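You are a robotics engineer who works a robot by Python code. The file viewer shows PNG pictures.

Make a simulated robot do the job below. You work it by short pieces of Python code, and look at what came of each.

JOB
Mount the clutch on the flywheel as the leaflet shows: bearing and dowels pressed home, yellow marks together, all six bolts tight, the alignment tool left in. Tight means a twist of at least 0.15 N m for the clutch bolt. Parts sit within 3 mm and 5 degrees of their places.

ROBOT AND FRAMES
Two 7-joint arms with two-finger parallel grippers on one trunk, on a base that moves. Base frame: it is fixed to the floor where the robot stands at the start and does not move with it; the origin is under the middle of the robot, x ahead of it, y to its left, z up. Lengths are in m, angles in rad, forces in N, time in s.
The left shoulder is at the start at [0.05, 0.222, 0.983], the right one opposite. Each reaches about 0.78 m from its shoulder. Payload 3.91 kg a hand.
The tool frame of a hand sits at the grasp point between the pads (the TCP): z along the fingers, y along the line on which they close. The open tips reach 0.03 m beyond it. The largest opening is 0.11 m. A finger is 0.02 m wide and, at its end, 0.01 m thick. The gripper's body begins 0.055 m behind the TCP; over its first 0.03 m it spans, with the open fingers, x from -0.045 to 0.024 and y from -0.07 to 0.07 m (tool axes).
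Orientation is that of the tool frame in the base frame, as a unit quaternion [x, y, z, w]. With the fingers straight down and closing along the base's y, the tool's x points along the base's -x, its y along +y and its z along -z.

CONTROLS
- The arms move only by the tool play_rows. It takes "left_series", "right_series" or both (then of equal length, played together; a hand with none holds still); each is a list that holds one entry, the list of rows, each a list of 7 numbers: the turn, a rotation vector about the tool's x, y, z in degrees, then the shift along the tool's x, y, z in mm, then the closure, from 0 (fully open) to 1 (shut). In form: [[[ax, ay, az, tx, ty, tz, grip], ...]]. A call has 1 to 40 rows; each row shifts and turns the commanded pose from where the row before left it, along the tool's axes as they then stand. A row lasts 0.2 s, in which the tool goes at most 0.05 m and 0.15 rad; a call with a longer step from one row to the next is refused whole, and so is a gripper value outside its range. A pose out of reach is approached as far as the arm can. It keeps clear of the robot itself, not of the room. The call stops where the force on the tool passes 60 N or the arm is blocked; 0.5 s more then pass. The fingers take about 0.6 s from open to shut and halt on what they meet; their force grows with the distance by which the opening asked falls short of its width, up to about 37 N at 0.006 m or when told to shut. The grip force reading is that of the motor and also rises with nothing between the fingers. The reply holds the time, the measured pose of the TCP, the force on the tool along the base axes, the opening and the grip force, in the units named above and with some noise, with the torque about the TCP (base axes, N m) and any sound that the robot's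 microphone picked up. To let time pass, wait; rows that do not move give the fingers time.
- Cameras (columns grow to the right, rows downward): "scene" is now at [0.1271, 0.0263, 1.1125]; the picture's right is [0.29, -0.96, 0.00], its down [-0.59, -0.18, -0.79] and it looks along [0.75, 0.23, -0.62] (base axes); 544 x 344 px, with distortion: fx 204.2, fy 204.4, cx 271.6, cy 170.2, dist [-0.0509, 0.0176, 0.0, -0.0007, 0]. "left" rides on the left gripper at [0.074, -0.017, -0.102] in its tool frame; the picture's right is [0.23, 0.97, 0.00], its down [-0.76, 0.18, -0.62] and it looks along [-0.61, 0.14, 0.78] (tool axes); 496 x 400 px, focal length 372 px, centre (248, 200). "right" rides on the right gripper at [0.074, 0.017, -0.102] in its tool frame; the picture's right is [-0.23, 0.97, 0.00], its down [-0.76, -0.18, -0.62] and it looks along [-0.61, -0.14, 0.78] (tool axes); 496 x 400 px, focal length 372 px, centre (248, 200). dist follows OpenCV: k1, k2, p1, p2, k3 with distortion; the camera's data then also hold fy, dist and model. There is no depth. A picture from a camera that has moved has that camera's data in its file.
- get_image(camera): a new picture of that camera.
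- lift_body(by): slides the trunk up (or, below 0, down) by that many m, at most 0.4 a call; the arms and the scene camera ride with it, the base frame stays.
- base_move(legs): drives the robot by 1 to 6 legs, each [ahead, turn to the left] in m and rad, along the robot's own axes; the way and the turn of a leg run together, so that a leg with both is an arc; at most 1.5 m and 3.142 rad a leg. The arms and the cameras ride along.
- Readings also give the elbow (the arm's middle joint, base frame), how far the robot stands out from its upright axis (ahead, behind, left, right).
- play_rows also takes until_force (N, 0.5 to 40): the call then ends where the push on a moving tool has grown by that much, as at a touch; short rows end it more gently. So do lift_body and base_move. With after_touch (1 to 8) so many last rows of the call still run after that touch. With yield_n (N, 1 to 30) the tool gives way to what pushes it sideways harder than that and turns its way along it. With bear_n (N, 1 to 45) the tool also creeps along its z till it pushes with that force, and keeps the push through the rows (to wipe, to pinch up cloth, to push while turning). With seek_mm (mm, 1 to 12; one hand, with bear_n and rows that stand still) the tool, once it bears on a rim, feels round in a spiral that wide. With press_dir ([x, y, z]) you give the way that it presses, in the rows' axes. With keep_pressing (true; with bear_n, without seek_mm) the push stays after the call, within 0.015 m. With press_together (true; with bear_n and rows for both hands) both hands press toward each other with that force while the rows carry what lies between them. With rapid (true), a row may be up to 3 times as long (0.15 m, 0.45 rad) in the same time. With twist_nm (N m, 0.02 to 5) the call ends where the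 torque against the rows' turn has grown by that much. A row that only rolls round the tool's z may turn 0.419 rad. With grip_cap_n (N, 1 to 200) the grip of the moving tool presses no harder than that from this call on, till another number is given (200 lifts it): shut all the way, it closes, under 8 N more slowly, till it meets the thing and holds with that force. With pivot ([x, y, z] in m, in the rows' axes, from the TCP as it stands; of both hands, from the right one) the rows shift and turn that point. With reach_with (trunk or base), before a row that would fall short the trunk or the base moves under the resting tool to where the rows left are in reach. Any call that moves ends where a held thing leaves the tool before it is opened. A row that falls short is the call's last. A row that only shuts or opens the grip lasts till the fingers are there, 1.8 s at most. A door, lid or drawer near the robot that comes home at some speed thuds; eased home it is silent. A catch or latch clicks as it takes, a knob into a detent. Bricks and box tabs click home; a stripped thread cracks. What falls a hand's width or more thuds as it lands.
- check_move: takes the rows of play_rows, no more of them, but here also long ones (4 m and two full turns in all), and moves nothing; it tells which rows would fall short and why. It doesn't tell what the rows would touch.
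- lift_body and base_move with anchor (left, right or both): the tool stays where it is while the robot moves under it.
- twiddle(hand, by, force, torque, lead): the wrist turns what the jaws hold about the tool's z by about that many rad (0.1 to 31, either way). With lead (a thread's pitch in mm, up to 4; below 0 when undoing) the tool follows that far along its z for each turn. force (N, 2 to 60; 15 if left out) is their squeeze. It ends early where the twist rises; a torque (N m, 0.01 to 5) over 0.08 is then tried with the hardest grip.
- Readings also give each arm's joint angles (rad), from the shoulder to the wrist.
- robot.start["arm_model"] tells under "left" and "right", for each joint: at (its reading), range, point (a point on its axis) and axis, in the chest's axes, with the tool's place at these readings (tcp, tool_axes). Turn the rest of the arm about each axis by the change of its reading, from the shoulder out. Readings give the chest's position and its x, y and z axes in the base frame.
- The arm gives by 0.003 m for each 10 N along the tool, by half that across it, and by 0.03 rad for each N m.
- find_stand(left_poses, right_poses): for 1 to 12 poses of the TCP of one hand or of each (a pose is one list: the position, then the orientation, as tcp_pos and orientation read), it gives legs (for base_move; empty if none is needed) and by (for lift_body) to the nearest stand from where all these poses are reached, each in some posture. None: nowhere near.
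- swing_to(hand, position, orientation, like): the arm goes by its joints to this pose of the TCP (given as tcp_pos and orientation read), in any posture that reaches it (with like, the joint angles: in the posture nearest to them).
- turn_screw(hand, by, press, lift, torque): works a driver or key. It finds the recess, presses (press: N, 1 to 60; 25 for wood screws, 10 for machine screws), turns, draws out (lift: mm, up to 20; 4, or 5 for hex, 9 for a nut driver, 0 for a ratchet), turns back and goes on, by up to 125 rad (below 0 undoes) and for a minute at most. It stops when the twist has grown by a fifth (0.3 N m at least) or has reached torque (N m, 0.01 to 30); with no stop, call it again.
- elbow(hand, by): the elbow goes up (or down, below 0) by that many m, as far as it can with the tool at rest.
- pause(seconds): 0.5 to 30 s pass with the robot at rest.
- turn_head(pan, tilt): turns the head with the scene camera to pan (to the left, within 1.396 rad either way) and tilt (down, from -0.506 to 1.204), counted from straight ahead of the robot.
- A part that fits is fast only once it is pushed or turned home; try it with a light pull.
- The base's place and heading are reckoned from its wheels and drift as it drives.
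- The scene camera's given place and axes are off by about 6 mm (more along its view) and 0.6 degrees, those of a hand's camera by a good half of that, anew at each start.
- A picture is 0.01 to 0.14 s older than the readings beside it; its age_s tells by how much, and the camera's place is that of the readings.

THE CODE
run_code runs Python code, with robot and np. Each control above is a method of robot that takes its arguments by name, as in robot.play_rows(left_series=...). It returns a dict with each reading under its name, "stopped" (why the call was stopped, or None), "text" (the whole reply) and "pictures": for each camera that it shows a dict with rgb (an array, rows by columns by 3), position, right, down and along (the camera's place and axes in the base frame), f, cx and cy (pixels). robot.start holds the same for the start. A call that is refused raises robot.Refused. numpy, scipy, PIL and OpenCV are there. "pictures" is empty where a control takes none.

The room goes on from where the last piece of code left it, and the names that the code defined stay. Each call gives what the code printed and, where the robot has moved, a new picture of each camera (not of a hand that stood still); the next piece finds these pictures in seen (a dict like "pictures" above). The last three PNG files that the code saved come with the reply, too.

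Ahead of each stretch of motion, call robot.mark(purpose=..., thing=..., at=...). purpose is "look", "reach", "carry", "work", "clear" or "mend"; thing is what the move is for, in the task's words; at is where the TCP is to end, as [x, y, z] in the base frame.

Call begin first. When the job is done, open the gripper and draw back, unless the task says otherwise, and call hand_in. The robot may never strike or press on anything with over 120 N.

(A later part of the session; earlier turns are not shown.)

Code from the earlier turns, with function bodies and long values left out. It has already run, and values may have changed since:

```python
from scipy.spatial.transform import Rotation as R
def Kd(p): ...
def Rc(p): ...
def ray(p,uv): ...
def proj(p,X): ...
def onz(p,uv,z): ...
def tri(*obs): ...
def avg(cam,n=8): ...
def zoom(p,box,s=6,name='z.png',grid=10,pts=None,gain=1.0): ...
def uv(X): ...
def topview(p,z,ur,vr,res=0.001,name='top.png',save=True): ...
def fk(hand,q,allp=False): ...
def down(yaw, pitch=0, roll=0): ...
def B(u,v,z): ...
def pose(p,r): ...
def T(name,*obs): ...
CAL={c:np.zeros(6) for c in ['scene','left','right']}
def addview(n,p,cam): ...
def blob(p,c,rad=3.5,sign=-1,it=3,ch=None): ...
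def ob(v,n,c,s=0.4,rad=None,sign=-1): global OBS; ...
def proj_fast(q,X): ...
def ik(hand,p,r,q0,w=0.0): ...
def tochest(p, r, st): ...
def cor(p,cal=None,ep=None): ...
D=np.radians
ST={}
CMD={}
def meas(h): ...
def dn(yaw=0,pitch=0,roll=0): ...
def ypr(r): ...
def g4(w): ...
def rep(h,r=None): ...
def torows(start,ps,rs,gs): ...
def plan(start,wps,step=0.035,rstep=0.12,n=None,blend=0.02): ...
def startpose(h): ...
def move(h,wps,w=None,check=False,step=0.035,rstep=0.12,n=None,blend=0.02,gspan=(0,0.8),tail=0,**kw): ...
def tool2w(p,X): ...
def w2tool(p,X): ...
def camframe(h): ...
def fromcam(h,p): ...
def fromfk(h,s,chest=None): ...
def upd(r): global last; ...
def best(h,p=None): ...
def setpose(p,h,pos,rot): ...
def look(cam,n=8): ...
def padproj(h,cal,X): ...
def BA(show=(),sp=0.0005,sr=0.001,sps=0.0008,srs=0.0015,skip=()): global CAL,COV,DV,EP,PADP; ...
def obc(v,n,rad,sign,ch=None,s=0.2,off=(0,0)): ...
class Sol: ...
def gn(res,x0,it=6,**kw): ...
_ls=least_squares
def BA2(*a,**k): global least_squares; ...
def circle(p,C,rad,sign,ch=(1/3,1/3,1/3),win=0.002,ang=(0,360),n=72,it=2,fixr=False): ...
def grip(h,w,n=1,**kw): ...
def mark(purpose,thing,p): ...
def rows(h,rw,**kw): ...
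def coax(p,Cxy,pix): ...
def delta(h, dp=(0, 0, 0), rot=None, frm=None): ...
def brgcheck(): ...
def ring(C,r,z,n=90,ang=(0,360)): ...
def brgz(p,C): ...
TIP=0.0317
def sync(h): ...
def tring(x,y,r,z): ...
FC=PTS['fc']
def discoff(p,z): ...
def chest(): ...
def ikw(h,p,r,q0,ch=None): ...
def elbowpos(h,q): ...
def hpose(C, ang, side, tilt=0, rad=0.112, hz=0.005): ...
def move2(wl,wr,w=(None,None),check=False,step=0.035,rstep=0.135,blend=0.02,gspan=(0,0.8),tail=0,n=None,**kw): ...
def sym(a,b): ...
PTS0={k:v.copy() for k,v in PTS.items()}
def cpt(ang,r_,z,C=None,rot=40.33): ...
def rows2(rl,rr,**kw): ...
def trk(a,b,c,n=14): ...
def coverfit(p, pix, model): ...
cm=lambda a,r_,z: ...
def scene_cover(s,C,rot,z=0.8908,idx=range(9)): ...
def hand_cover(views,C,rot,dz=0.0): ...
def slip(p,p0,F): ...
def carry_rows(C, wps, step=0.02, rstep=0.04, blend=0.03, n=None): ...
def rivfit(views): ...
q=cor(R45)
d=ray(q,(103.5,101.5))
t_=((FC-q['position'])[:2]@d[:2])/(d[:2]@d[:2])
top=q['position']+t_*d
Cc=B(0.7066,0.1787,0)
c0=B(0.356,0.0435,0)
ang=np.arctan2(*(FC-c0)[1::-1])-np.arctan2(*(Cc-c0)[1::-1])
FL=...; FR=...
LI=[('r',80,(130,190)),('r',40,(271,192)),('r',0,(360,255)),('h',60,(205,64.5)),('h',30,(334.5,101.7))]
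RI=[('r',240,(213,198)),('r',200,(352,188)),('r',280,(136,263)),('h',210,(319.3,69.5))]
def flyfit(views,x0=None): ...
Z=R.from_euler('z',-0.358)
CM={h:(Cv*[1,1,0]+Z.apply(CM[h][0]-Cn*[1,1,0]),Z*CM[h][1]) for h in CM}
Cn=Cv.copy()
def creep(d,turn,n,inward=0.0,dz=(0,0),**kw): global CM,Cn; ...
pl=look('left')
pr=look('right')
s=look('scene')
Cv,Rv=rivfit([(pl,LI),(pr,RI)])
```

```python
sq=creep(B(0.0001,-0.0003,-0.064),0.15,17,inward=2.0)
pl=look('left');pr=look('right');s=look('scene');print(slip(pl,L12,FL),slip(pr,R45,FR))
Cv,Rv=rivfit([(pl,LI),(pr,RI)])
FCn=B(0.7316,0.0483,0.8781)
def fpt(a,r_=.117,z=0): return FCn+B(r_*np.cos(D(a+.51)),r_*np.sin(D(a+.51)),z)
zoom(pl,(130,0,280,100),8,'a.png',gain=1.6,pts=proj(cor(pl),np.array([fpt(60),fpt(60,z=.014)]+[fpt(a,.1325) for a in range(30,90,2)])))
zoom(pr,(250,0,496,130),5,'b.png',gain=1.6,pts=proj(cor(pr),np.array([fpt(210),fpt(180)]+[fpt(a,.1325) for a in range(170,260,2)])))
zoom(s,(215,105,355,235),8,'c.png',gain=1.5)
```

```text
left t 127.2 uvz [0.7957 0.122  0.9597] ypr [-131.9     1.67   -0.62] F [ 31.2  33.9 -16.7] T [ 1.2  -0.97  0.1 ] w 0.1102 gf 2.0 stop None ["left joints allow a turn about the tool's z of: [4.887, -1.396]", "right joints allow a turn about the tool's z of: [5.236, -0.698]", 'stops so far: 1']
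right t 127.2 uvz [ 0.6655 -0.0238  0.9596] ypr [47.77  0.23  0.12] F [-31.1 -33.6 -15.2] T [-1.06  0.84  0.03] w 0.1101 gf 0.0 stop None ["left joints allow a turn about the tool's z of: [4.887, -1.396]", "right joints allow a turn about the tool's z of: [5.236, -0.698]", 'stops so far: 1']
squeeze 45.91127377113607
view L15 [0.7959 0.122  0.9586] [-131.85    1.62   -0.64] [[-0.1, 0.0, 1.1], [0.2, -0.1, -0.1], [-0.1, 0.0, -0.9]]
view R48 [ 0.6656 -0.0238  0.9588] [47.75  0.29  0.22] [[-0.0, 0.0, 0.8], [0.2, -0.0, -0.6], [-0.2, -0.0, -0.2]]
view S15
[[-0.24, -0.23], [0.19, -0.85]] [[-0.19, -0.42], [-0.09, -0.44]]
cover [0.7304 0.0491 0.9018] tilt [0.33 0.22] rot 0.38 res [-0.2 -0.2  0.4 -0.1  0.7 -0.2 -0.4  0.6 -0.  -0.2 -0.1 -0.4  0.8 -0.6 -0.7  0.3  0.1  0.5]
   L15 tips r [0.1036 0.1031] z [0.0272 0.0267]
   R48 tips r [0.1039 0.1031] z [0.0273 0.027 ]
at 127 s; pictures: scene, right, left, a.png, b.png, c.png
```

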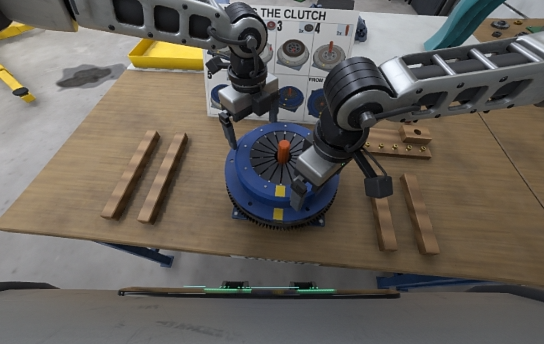

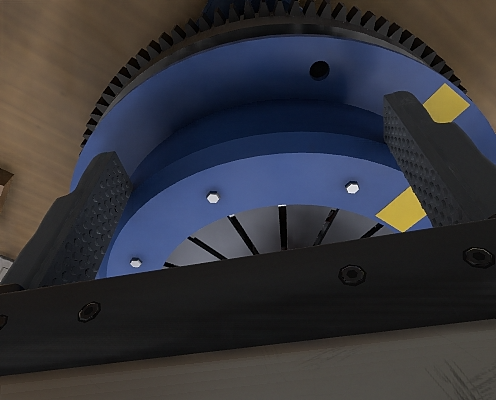

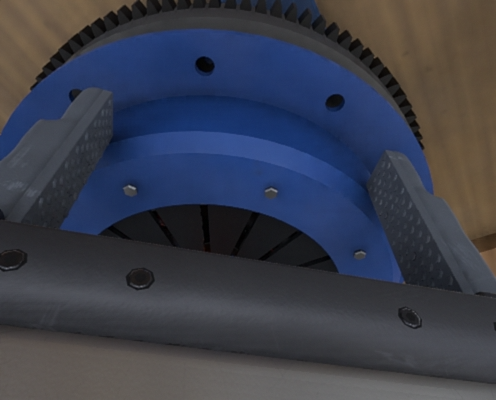

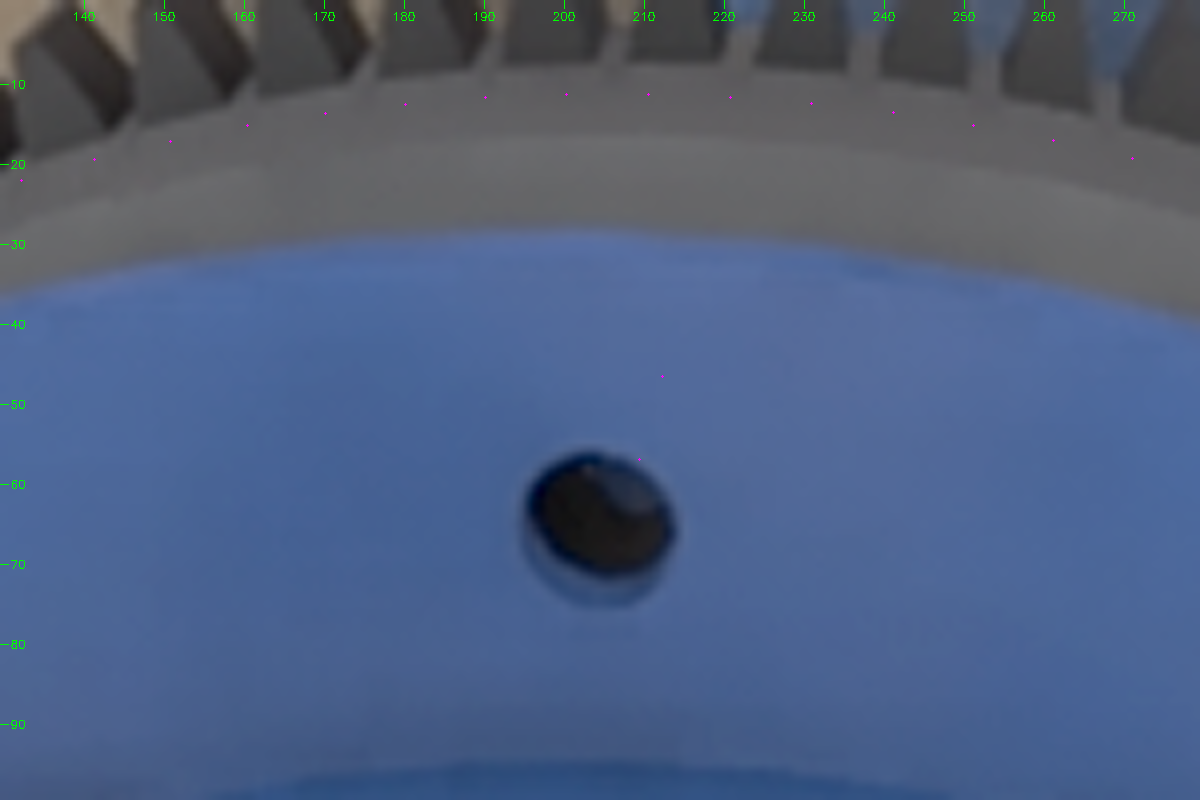

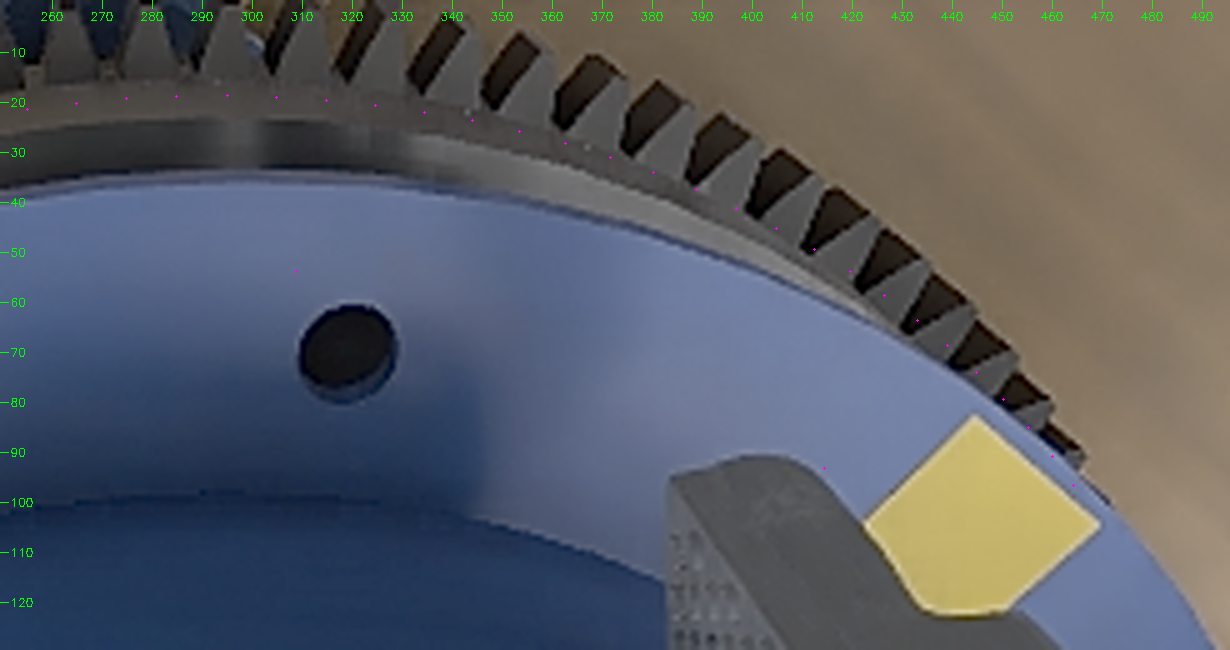

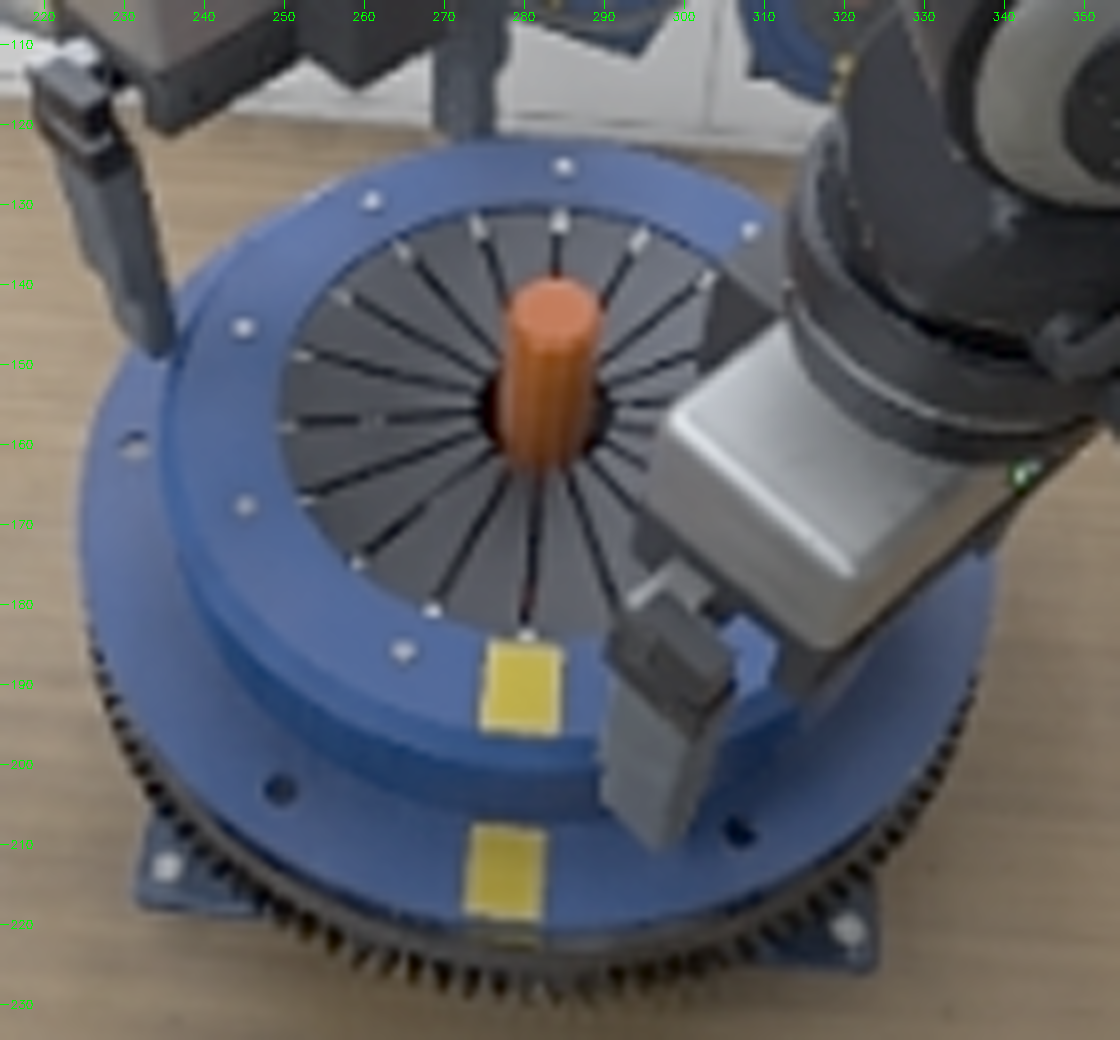

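```python
print(uv(onz(cor(pl),(209.3,58.2),0.892)-onz(cor(pl),(204.4,65.5),0.9022)))
sq=creep(B(0.0011,-0.0007,-0.004),0.1,2)
sq=creep(B(0.0002,-0.0002,-0.010),0,4)
pl=look('left');pr=look('right');s=look('scene');print(slip(pl,L12,FL),slip(pr,R45,FR))
Cv,Rv=rivfit([(pl,LI),(pr,RI)])
zoom(pl,(130,0,280,100),8,'a.png',gain=1.6)
zoom(s,(215,105,355,235),8,'c.png',gain=1.5)
```

```text
[ 0.0007 -0.001  -0.0102]
left t 128.1 uvz [0.7962 0.1205 0.9544] ypr [-131.9     1.67   -0.62] F [ 30.3  33.5 -17.2] T [ 1.17 -0.99  0.11] w 0.1102 gf 2.2 stop None ["left joints allow a turn about the tool's z of: [4.887, -1.396]", "right joints allow a turn about the tool's z of: [5.236, -0.698]", 'stops so far: 1']
right t 128.1 uvz [ 0.6656 -0.0252  0.9549] ypr [47.77  0.36  0.31] F [-30.7 -34.4 -14.6] T [-1.01  0.85 -0.01] w 0.1101 gf 0.1 stop None ["left joints allow a turn about the tool's z of: [4.887, -1.396]", "right joints allow a turn about the tool's z of: [5.236, -0.698]", 'stops so far: 1']
squeeze 45.655225820547024
left t 129.4 uvz [0.7974 0.1208 0.9457] ypr [-131.9     1.67   -0.62] F [ 30.2  33.1 -17.3] T [ 1.12 -0.92  0.06] w 0.1102 gf 2.3 stop None ["left joints allow a turn about the tool's z of: [4.887, -1.396]", "right joints allow a turn about the tool's z of: [5.236, -0.698]", 'stops so far: 1']
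right t 129.4 uvz [ 0.6663 -0.0248  0.9464] ypr [47.77  0.29  0.21] F [-30.8 -33.4 -16. ] T [-1.08  0.85 -0.01] w 0.1101 gf 0.5 stop None ["left joints allow a turn about the tool's z of: [4.887, -1.396]", "right joints allow a turn about the tool's z of: [5.236, -0.698]", 'stops so far: 1']
squeeze 45.12335027702974
view L16 [0.7973 0.1206 0.9445] [-131.98    1.65   -0.62] [[0.0, 0.1, 1.2], [0.5, 0.6, -0.8], [-0.5, -0.7, -0.4]]
view R49 [ 0.6666 -0.0249  0.9452] [47.79  0.33  0.2 ] [[-0.3, 0.1, 1.2], [0.3, -0.1, -0.4], [-0.1, 0.0, -0.7]]
view S16
[[-0.27, -0.38], [0.18, -0.72]] [[-0.18, -0.44], [-0.15, -0.52]]
cover [0.7317 0.0478 0.8879] tilt [0.15 0.2 ] rot 0.24 res [-0.3 -0.3  0.2 -0.3  0.6  0.1 -0.4  0.5 -0.1 -0.1 -0.1 -0.4  0.6 -0.4 -0.9  0.   0.   0.7]
   L16 tips r [0.1035 0.1031] z [0.0273 0.0266]
   R49 tips r [0.1038 0.1034] z [0.0274 0.0273]
at 129 s; pictures: scene, right, left, a.png, c.png
```

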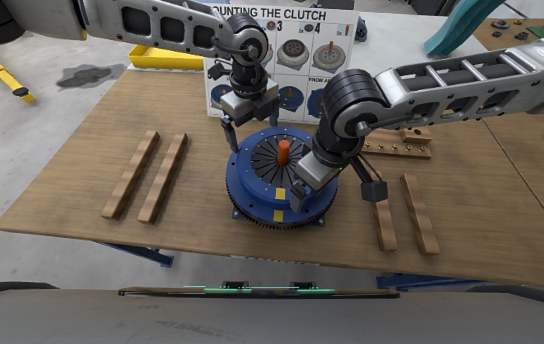

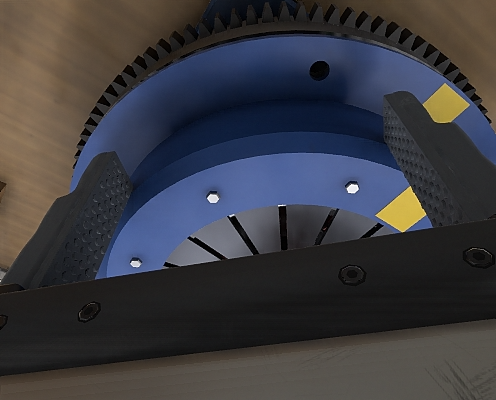

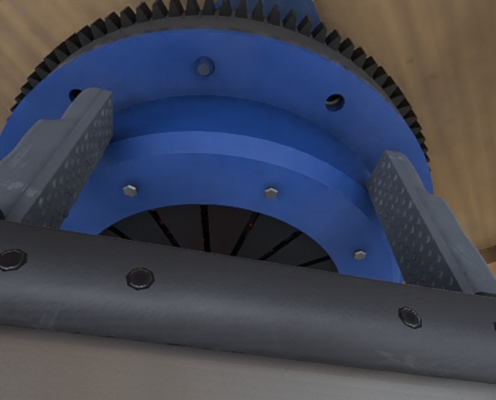

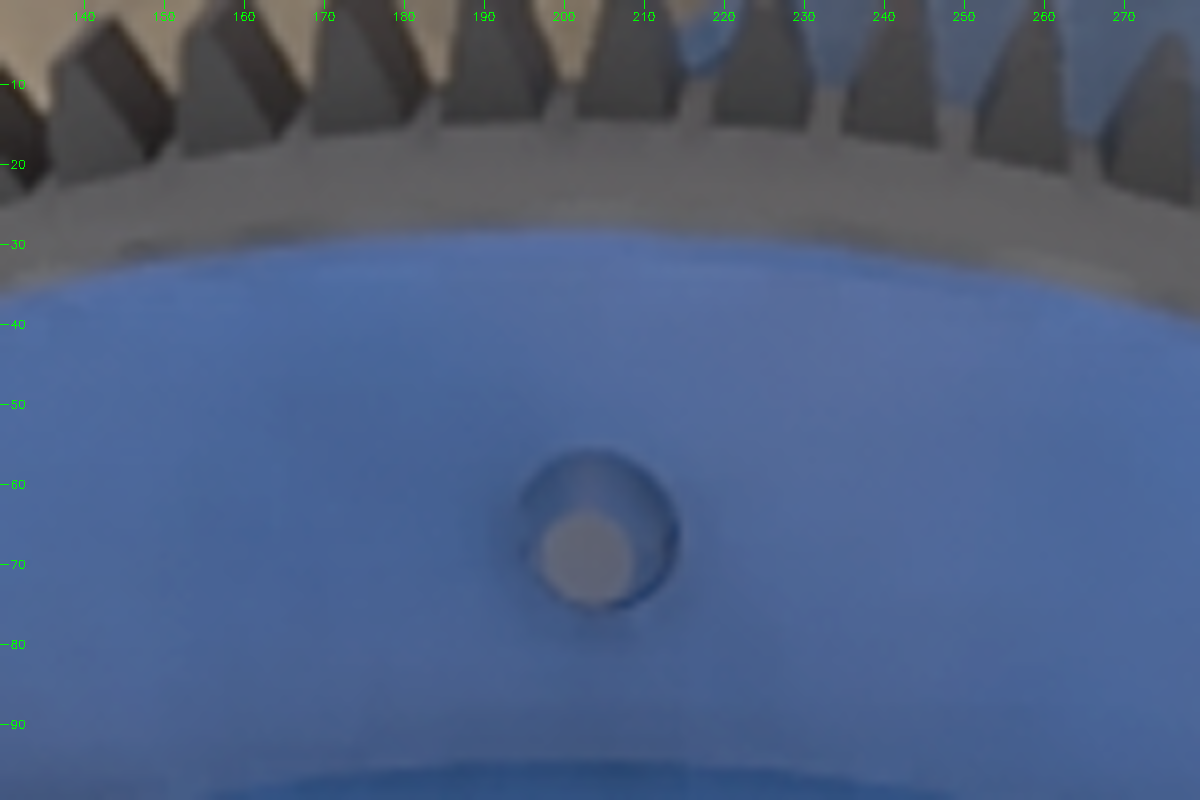

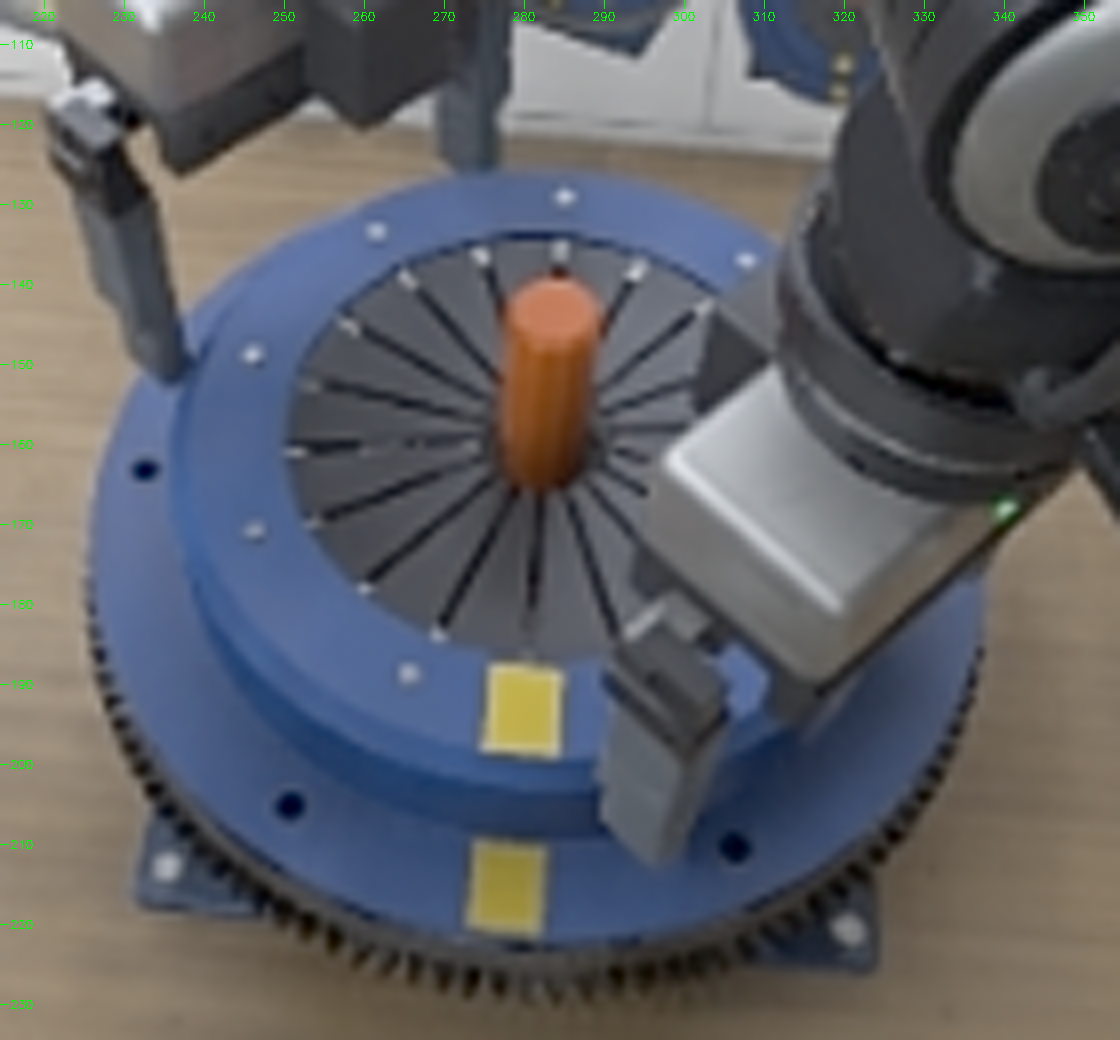

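```python
sq=creep(B(-0.0001,0.0003,-0.018),0.15,7,inward=-2)
pl=look('left');pr=look('right');s=look('scene');print(slip(pl,L12,FL),slip(pr,R45,FR))
Cv,Rv=rivfit([(pl,LI),(pr,RI)])
zoom(pl,(170,10,370,130),6,'a.png',gain=1.6)
zoom(pr,(250,0,496,130),5,'b.png',gain=1.8)
```

```text
left t 131.0 uvz [0.7977 0.1213 0.9388] ypr [-131.9     1.84   -0.18] F [27.8 35.4 10.6] T [ 1.06 -0.64 -0.24] w 0.1102 gf 2.0 stop None ["left joints allow a turn about the tool's z of: [4.887, -1.396]", "right joints allow a turn about the tool's z of: [5.411, -0.698]", 'stops so far: 1']
right t 131.0 uvz [ 0.6669 -0.0249  0.9404] ypr [47.77  1.33 -0.1 ] F [-26.3 -36.9  16.7] T [-0.87  0.74 -0.13] w 0.1101 gf 0.4 stop None ["left joints allow a turn about the tool's z of: [4.887, -1.396]", "right joints allow a turn about the tool's z of: [5.411, -0.698]", 'stops so far: 1']
squeeze 45.00898820846502
view L17 [0.7982 0.1212 0.9385] [-131.89    1.74   -0.21] [[-0.4, 0.1, 0.3], [0.9, -0.2, -0.4], [-0.5, 0.1, 0.1]]
view R50 [ 0.6663 -0.0251  0.9395] [47.81  1.39 -0.09] [[0.7, 0.2, 0.9], [-1.1, -0.5, -0.4], [0.4, 0.2, -0.4]]
view S17
[[-0.22, -0.43], [0.22, -0.98]] [[0.01, -0.17], [-0.33, -0.4]]
cover [0.7326 0.0481 0.8817] tilt [-0.04 -0.02] rot 0.14 res [-0.2 -0.5  0.2 -0.1  0.1  0.  -0.2  0.5 -0.2  0.1  0.1 -0.3  0.1 -0.1 -0.5 -0.2 -0.1  0.9]
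   L17 tips r [0.1035 0.1034] z [0.0274 0.0269]
   R50 tips r [0.1041 0.1041] z [0.0281 0.028 ]
at 131 s; pictures: scene, right, left, a.png, b.png
```

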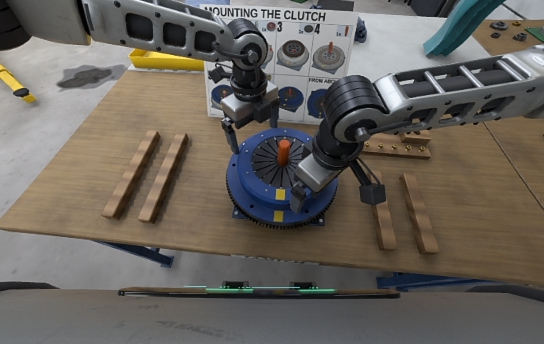

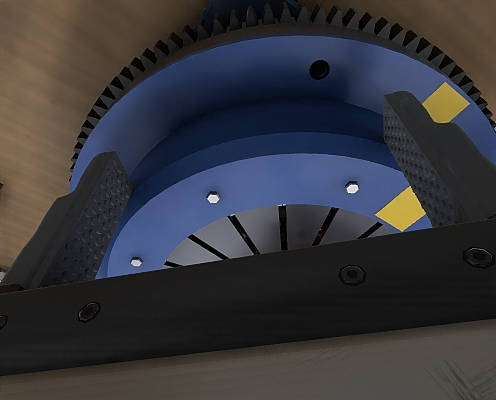

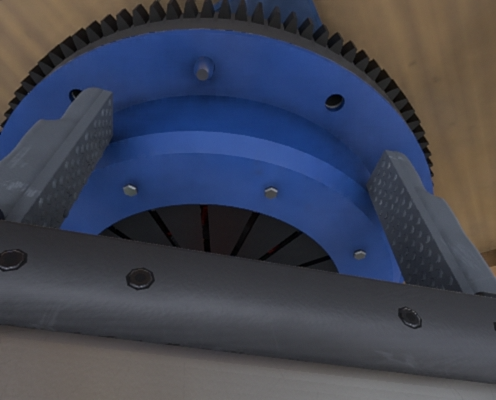

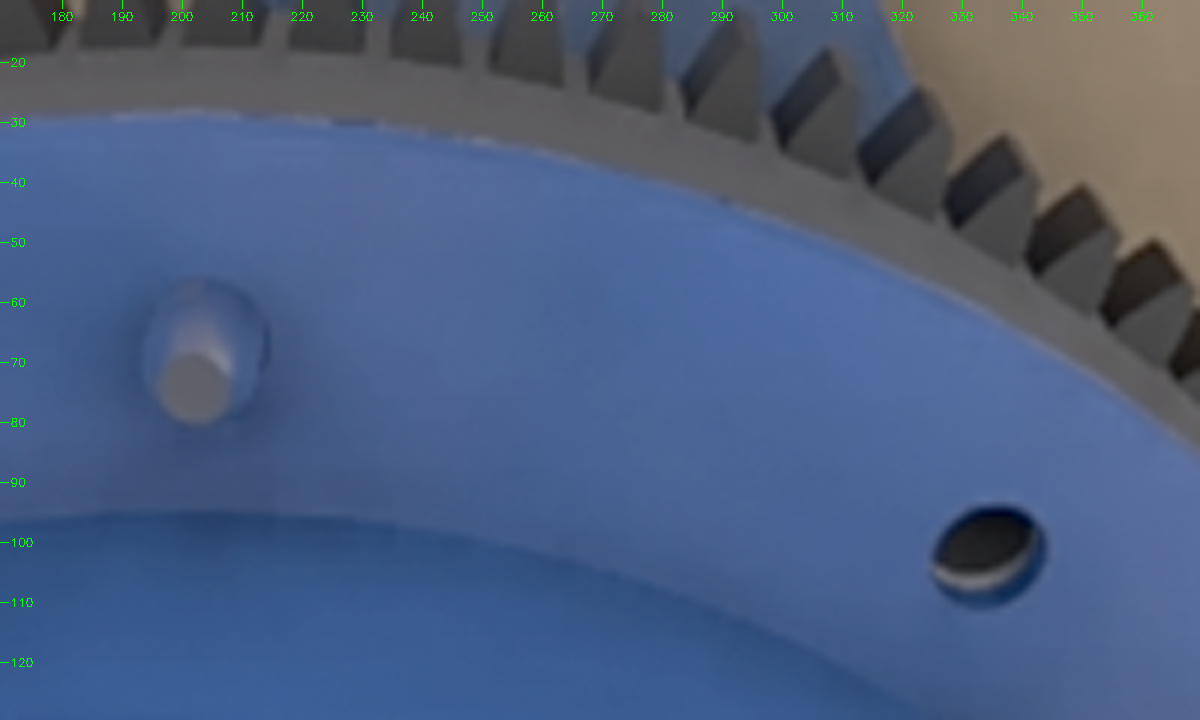

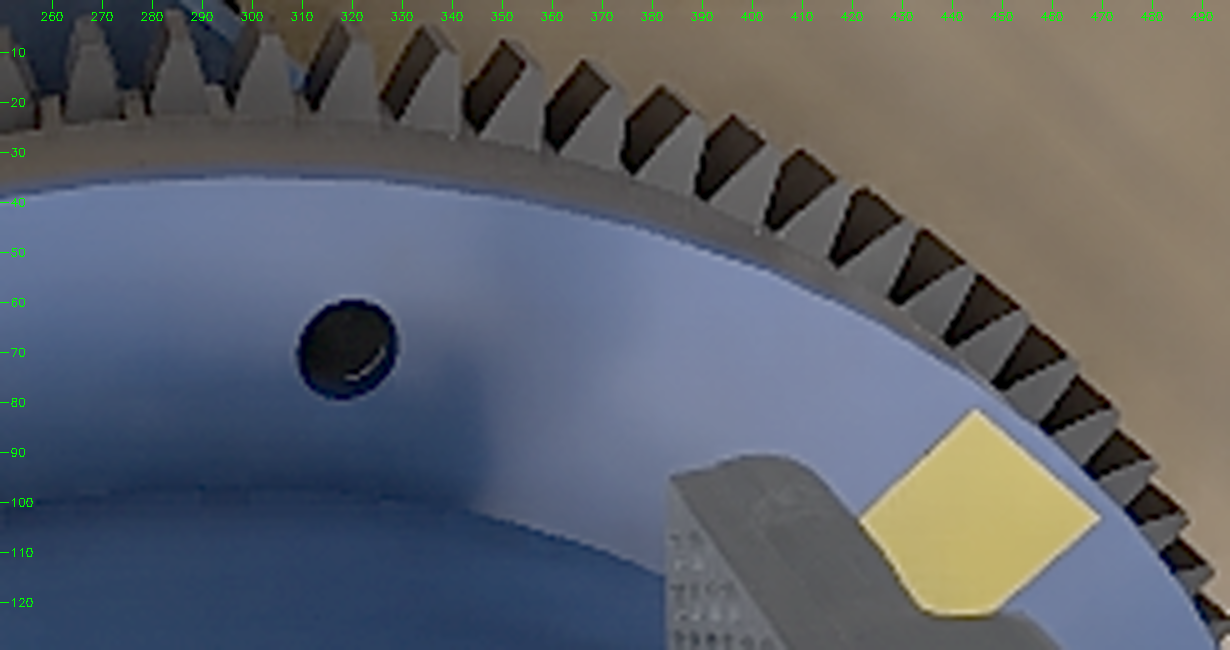

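```python
mark('clear','clutch cover',meas('right')[0]+[0,0,0.05])
rw=[[0,0,0,5,0,-3],[0,0,0,8,0,-2],[0,0,0,8,0,-1.5],[0,0,0,7,0,-2]]
r=rows2(rw,rw)
al,bl=sync('left');ar,br=sync('right')
# the frame moved a little with the base's turns
def redo(X): return R.from_euler('z',D(0.1)).apply(X-FC)+B(0.7319,0.0482,0.8781)
PN={k:redo(v) for k,v in PTS0.items()}
BO=np.array([-0.004,0,TIP-0.0072])
def bolt_pose(n,yaw,dz=0): return PN[n]+[0,0,dz]-dn(yaw).apply(BO),dn(yaw)
mark('reach','clutch bolt',bolt_pose('b1',20)[0])
wl=[(al+B(0,0.015,0.05),dn(-135)),(B(0.72,0.37,1.17),dn(-170))]
wr=[(ar+B(0,-0.02,0.05),dn(46)),(B(0.78,-0.14,0.985),dn(28)),bolt_pose('b1',20,0.05),bolt_pose('b1',20,0.02)]
move2(wl,wr,w=(0.045,0.026),gspan=(0.3,0.9))
p=look('right');zoom(p,(150,70,330,190),7,'a.png',gain=1.3,pts=proj(cor(p),np.array([PN['b1'],PN['b2']])))
s=look('scene');zoom(s,(215,105,355,235),8,'c.png',gain=1.5)
```

```text
left t 132.3 uvz [0.8035 0.1252 0.9384] ypr [-132.5     5.79   -0.14] F [ 0.   0.6 -0.1] T [-0.02 -0.    0.01] w 0.1095 gf 0.0 stop None ["left joints allow a turn about the tool's z of: [4.887, -1.222]", "right joints allow a turn about the tool's z of: [5.411, -0.873]", 'stops so far: 1']
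right t 132.3 uvz [ 0.6598 -0.0343  0.9427] ypr [47.84  5.5   0.04] F [-1.  -0.3 -0.3] T [0.02 0.   0.  ] w 0.11 gf 0.0 stop None ["left joints allow a turn about the tool's z of: [4.887, -1.222]", "right joints allow a turn about the tool's z of: [5.411, -0.873]", 'stops so far: 1']
left t 135.1 uvz [0.72   0.3732 1.1698] ypr [-170.39   -0.09    0.5 ] F [ 0.7  0.  -0.6] T [-0.02 -0.02  0.01] w 0.0449 gf 0.0 stop None ["left joints allow a turn about the tool's z of: [3.84, -2.269]", "right joints allow a turn about the tool's z of: [5.585, -0.349]", 'stops so far: 1']
   err mm [-0.   3.2 -0.2] deg 0.64 q [2.264, 1.063, -1.84, 1.815, -1.157, 1.817, 0.838]
right t 135.1 uvz [ 0.8636 -0.1525  0.888 ] ypr [20.13  0.04  0.11] F [ 0.   0.5 -0.5] T [-0.02  0.01 -0.02] w 0.0261 gf 0.0 stop None ["left joints allow a turn about the tool's z of: [3.84, -2.269]", "right joints allow a turn about the tool's z of: [5.585, -0.349]", 'stops so far: 1']
   err mm [-0.8 -0.5 -2.6] deg 0.17 q [1.485, 0.789, -1.785, 1.541, -1.621, 1.293, -2.635]
view R51 [ 0.8627 -0.1523  0.8886] [20.11 -0.05  0.19] [[0.9, -0.2, -0.6], [-0.6, -0.3, 1.2], [-0.3, 0.5, -0.6]]
view S18
at 135 s; pictures: scene, right, left, a.png, c.png
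```

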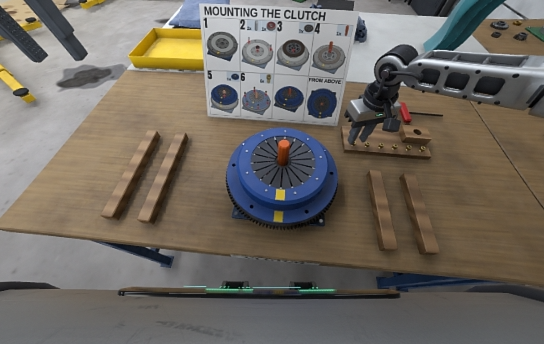

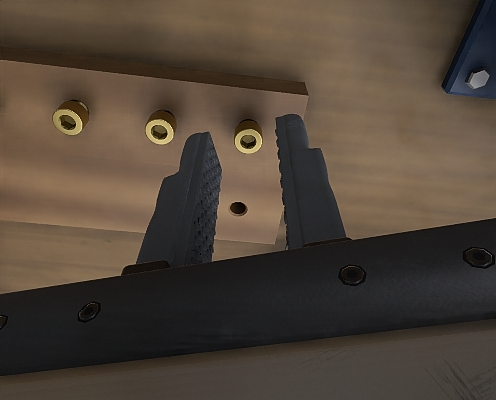

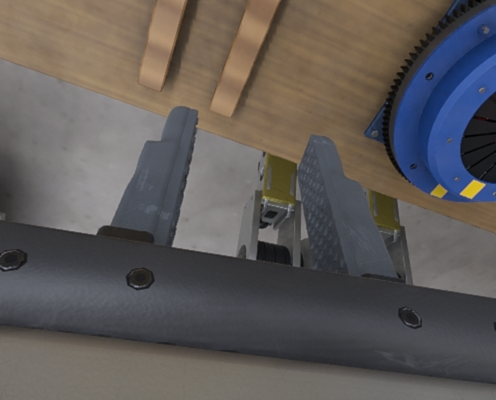

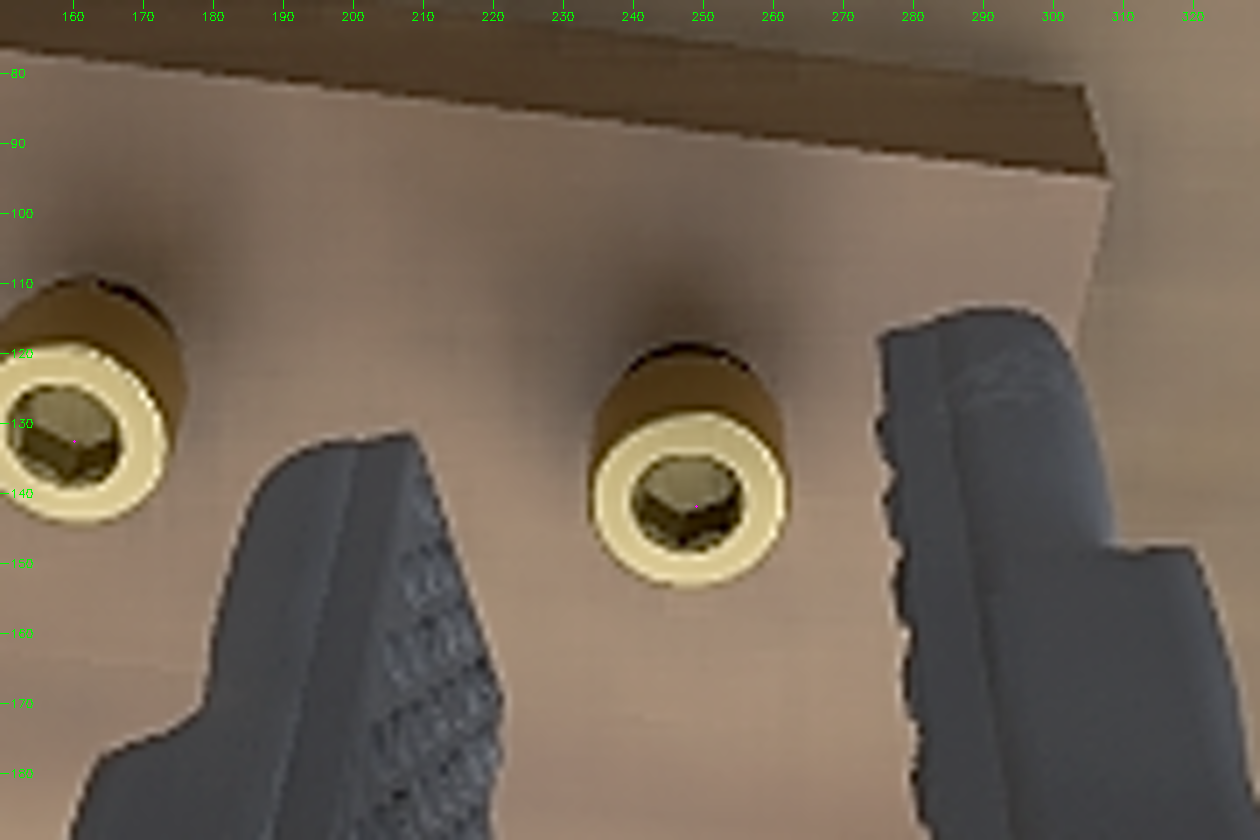

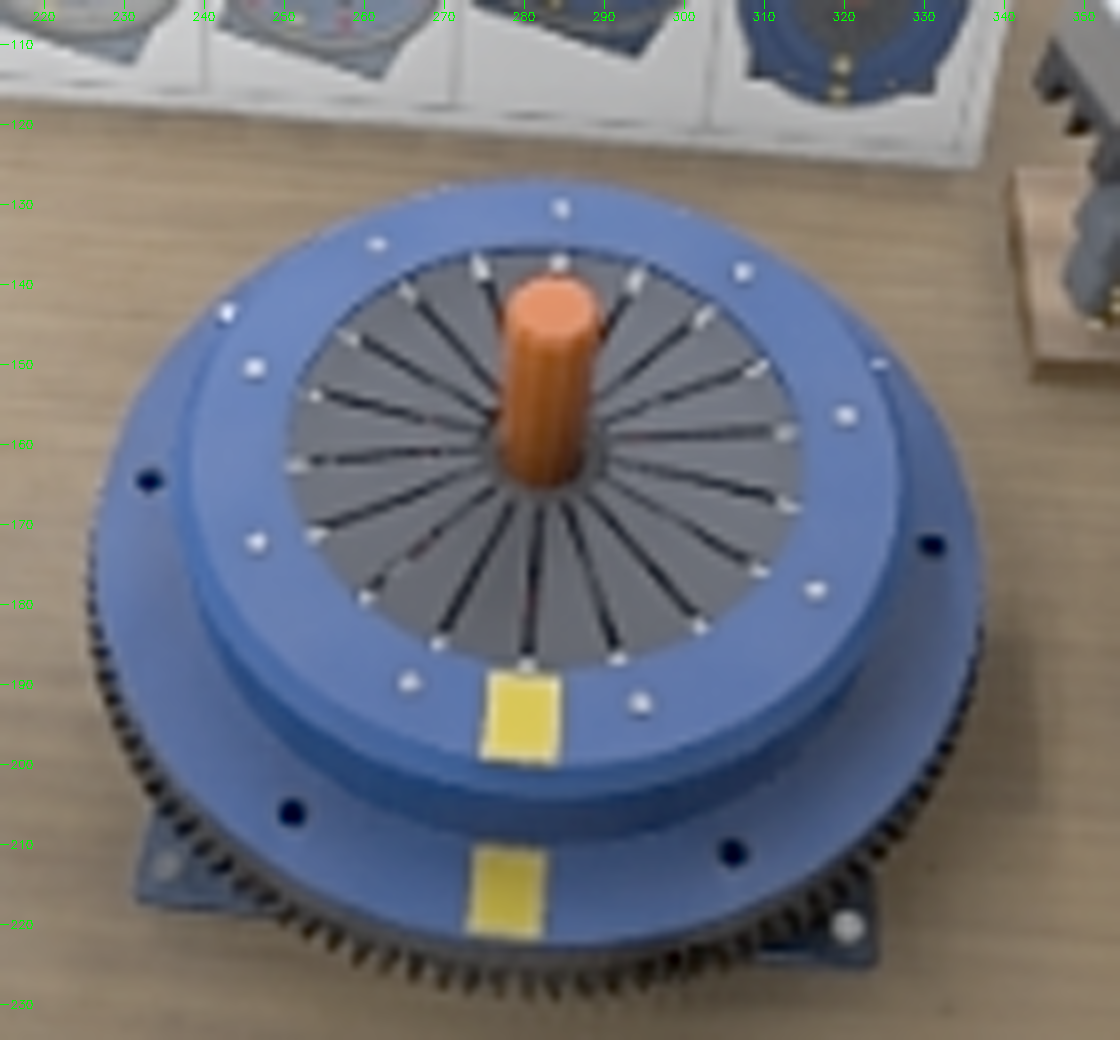

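```python
ZF=0.8815
def hole(a): return np.r_[PN['f%d'%a][:2],ZF]
def head(p,X):
    o=circle(p,X,0.0061,-1,(0,1,-.6),win=.003,it=3);return o
def pick(n,yaw,p):
    o=head(p,PN[n]);print(n,uv(o[0]-PN[n]),o[1:])
    assert abs(o[1]-0.0061)<0.0005 and np.linalg.norm(o[0]-PN[n])<0.003
    CMD['right']=p['tcp']
    move('right',[(o[0]-dn(yaw).apply(BO),dn(yaw))],step=0.015,w=0.022)
    grip('right',0,2)
    q=look('right');o=head(q,o[0]);t=w2tool(q,o[0]);print('in hand',t,o[1:]);return t
bt=pick('b1',20,p)
a,b=sync('right')
for yaw in [70,75,80]:
    t=hole(270)+[0,0,0.022+0.012]-dn(yaw).apply(bt)
    move('right',[(a+[0,0,0.035],dn(20)),(a+B(-.02,0,0.095),dn(30)),(t+B(0,-.005,0.03),dn(yaw)),(t,dn(yaw)),(t-[0,0,.02],dn(yaw))],check=True)
```

```text
b1 [-0.0003 -0.0005  0.    ] (np.float64(0.006221545661940537), array([248.0737, 141.1836]), 0.051, 72)
right t 136.0 uvz [ 0.8642 -0.1519  0.8719] ypr [19.76 -0.07  0.15] F [0.  0.  0.5] T [ 0.04  0.02 -0.02] w 0.023 gf 0.0 stop None ["right joints allow a turn about the tool's z of: [5.585, -0.349]", 'stops so far: 1']
   err mm [0.1 0.6 1.3] deg 0.29 q [1.45, 0.771, -1.792, 1.511, -1.639, 1.26, -2.634]
right t 136.8 uvz [ 0.864  -0.1516  0.8718] ypr [19.76 -0.23 -0.28] F [ 0.8 -0.5 -0.4] T [ 0.01 -0.    0.04] w 0.0118 gf 36.3 stop None ["right joints allow a turn about the tool's z of: [5.585, -0.349]", 'stops so far: 1']
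view R52 [ 0.8639 -0.1515  0.8712] [19.69 -0.19 -0.33] [[0.1, -0.1, 0.6], [-0.1, 0.1, 0.7], [0.0, -0.1, -1.3]]
in hand [-0.0044 -0.0001  0.0251] (np.float64(0.006193398674406873), array([248.8076, 159.9515]), 0.084, 62)
12 every row is in reach
13 right hand would fall short: row 10, 11 (row 10: joint 7 at its end (1 is at the shoulder); short by 0.007 m and 0.052 rad; another posture of the arm reaches the last pose; with reach_with the robot looks for a place from which the rows are in reach)
14 right hand would fall short: row 10, 11, 12 (row 10: joint 7 at its end (1 is at the shoulder); short by 0.015 m and 0.105 rad; another posture of the arm reaches the last pose; with reach_with the robot looks for a place from which the rows are in reach)
at 137 s; pictures: scene, right
```

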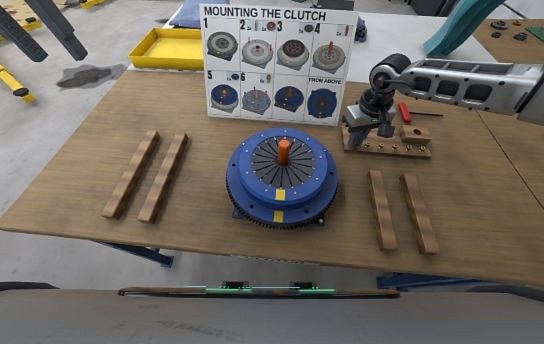

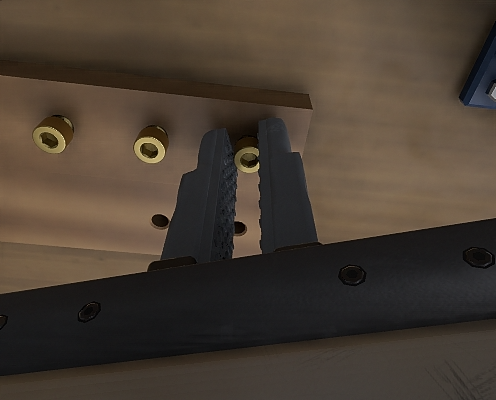

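```python
def bring(a_,yaw0,yaw,bt,via=None):
    a,b=sync('right');t=hole(a_)+[0,0,0.04]-dn(yaw).apply(bt)
    out=B(np.cos(D(a_)),np.sin(D(a_)),0)
    mark('carry','clutch bolt',t-[0,0,0.024])
    w=[(a+[0,0,0.035],dn(yaw0))]+(via or [])+[(t+0.003*out+[0,0,0.035],dn(yaw)),(t,dn(yaw))]
    move('right',w,blend=0.015,rstep=0.135)
    p=look('right');zoom(p,(190,90,310,190),9,'a.png',gain=1.7,pts=proj(cor(p),np.array([hole(a_)])))
    return p
p=bring(270,20,70,bt,via=[(a+B(-.025,0.005,0.10),dn(32))])
s=look('scene');c=proj(cor(s),hole(270));zoom(s,(c[0]-25,c[1]-30,c[0]+25,c[1]+15),18,'b.png',gain=1.5)
for z in [0.043,0.045,0.047,0.049]:
    c=padproj('right',CAL['right'],tring(bt[0],bt[1],.004,z));print(z,c[:,1].min(),c[:,0].min(),c[:,0].max())
```

```text
right t 139.4 uvz [ 0.7334 -0.0738  0.9468] ypr [70.07  0.64 -0.18] F [ 0.4 -0.3  0.5] T [-0.06  0.02 -0.02] w 0.0118 gf 36.8 stop None ["right joints allow a turn about the tool's z of: [5.934, 0.0]", 'stops so far: 1']
   err mm [ 2.6 -1.2  0.2] deg 0.67 q [1.593, 0.806, -1.759, 2.115, -1.649, 1.407, -2.957]
view R53 [ 0.7323 -0.0741  0.9464] [70.02  0.5  -0.07] [[1.1, 0.3, 0.4], [-0.8, -0.3, 0.1], [-0.2, -0.0, -0.5]]
view S19
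0.043 130.81118084854242 240.19302898142047 257.84327428393675
0.045 128.69345149909006 240.2958007113237 257.7833995316445
0.047 126.61494307624983 240.39669599197626 257.72461852493814
0.049 124.574576003619 240.49576574995228 257.6669015655249
at 139 s; pictures: scene, right, a.png, b.png
```

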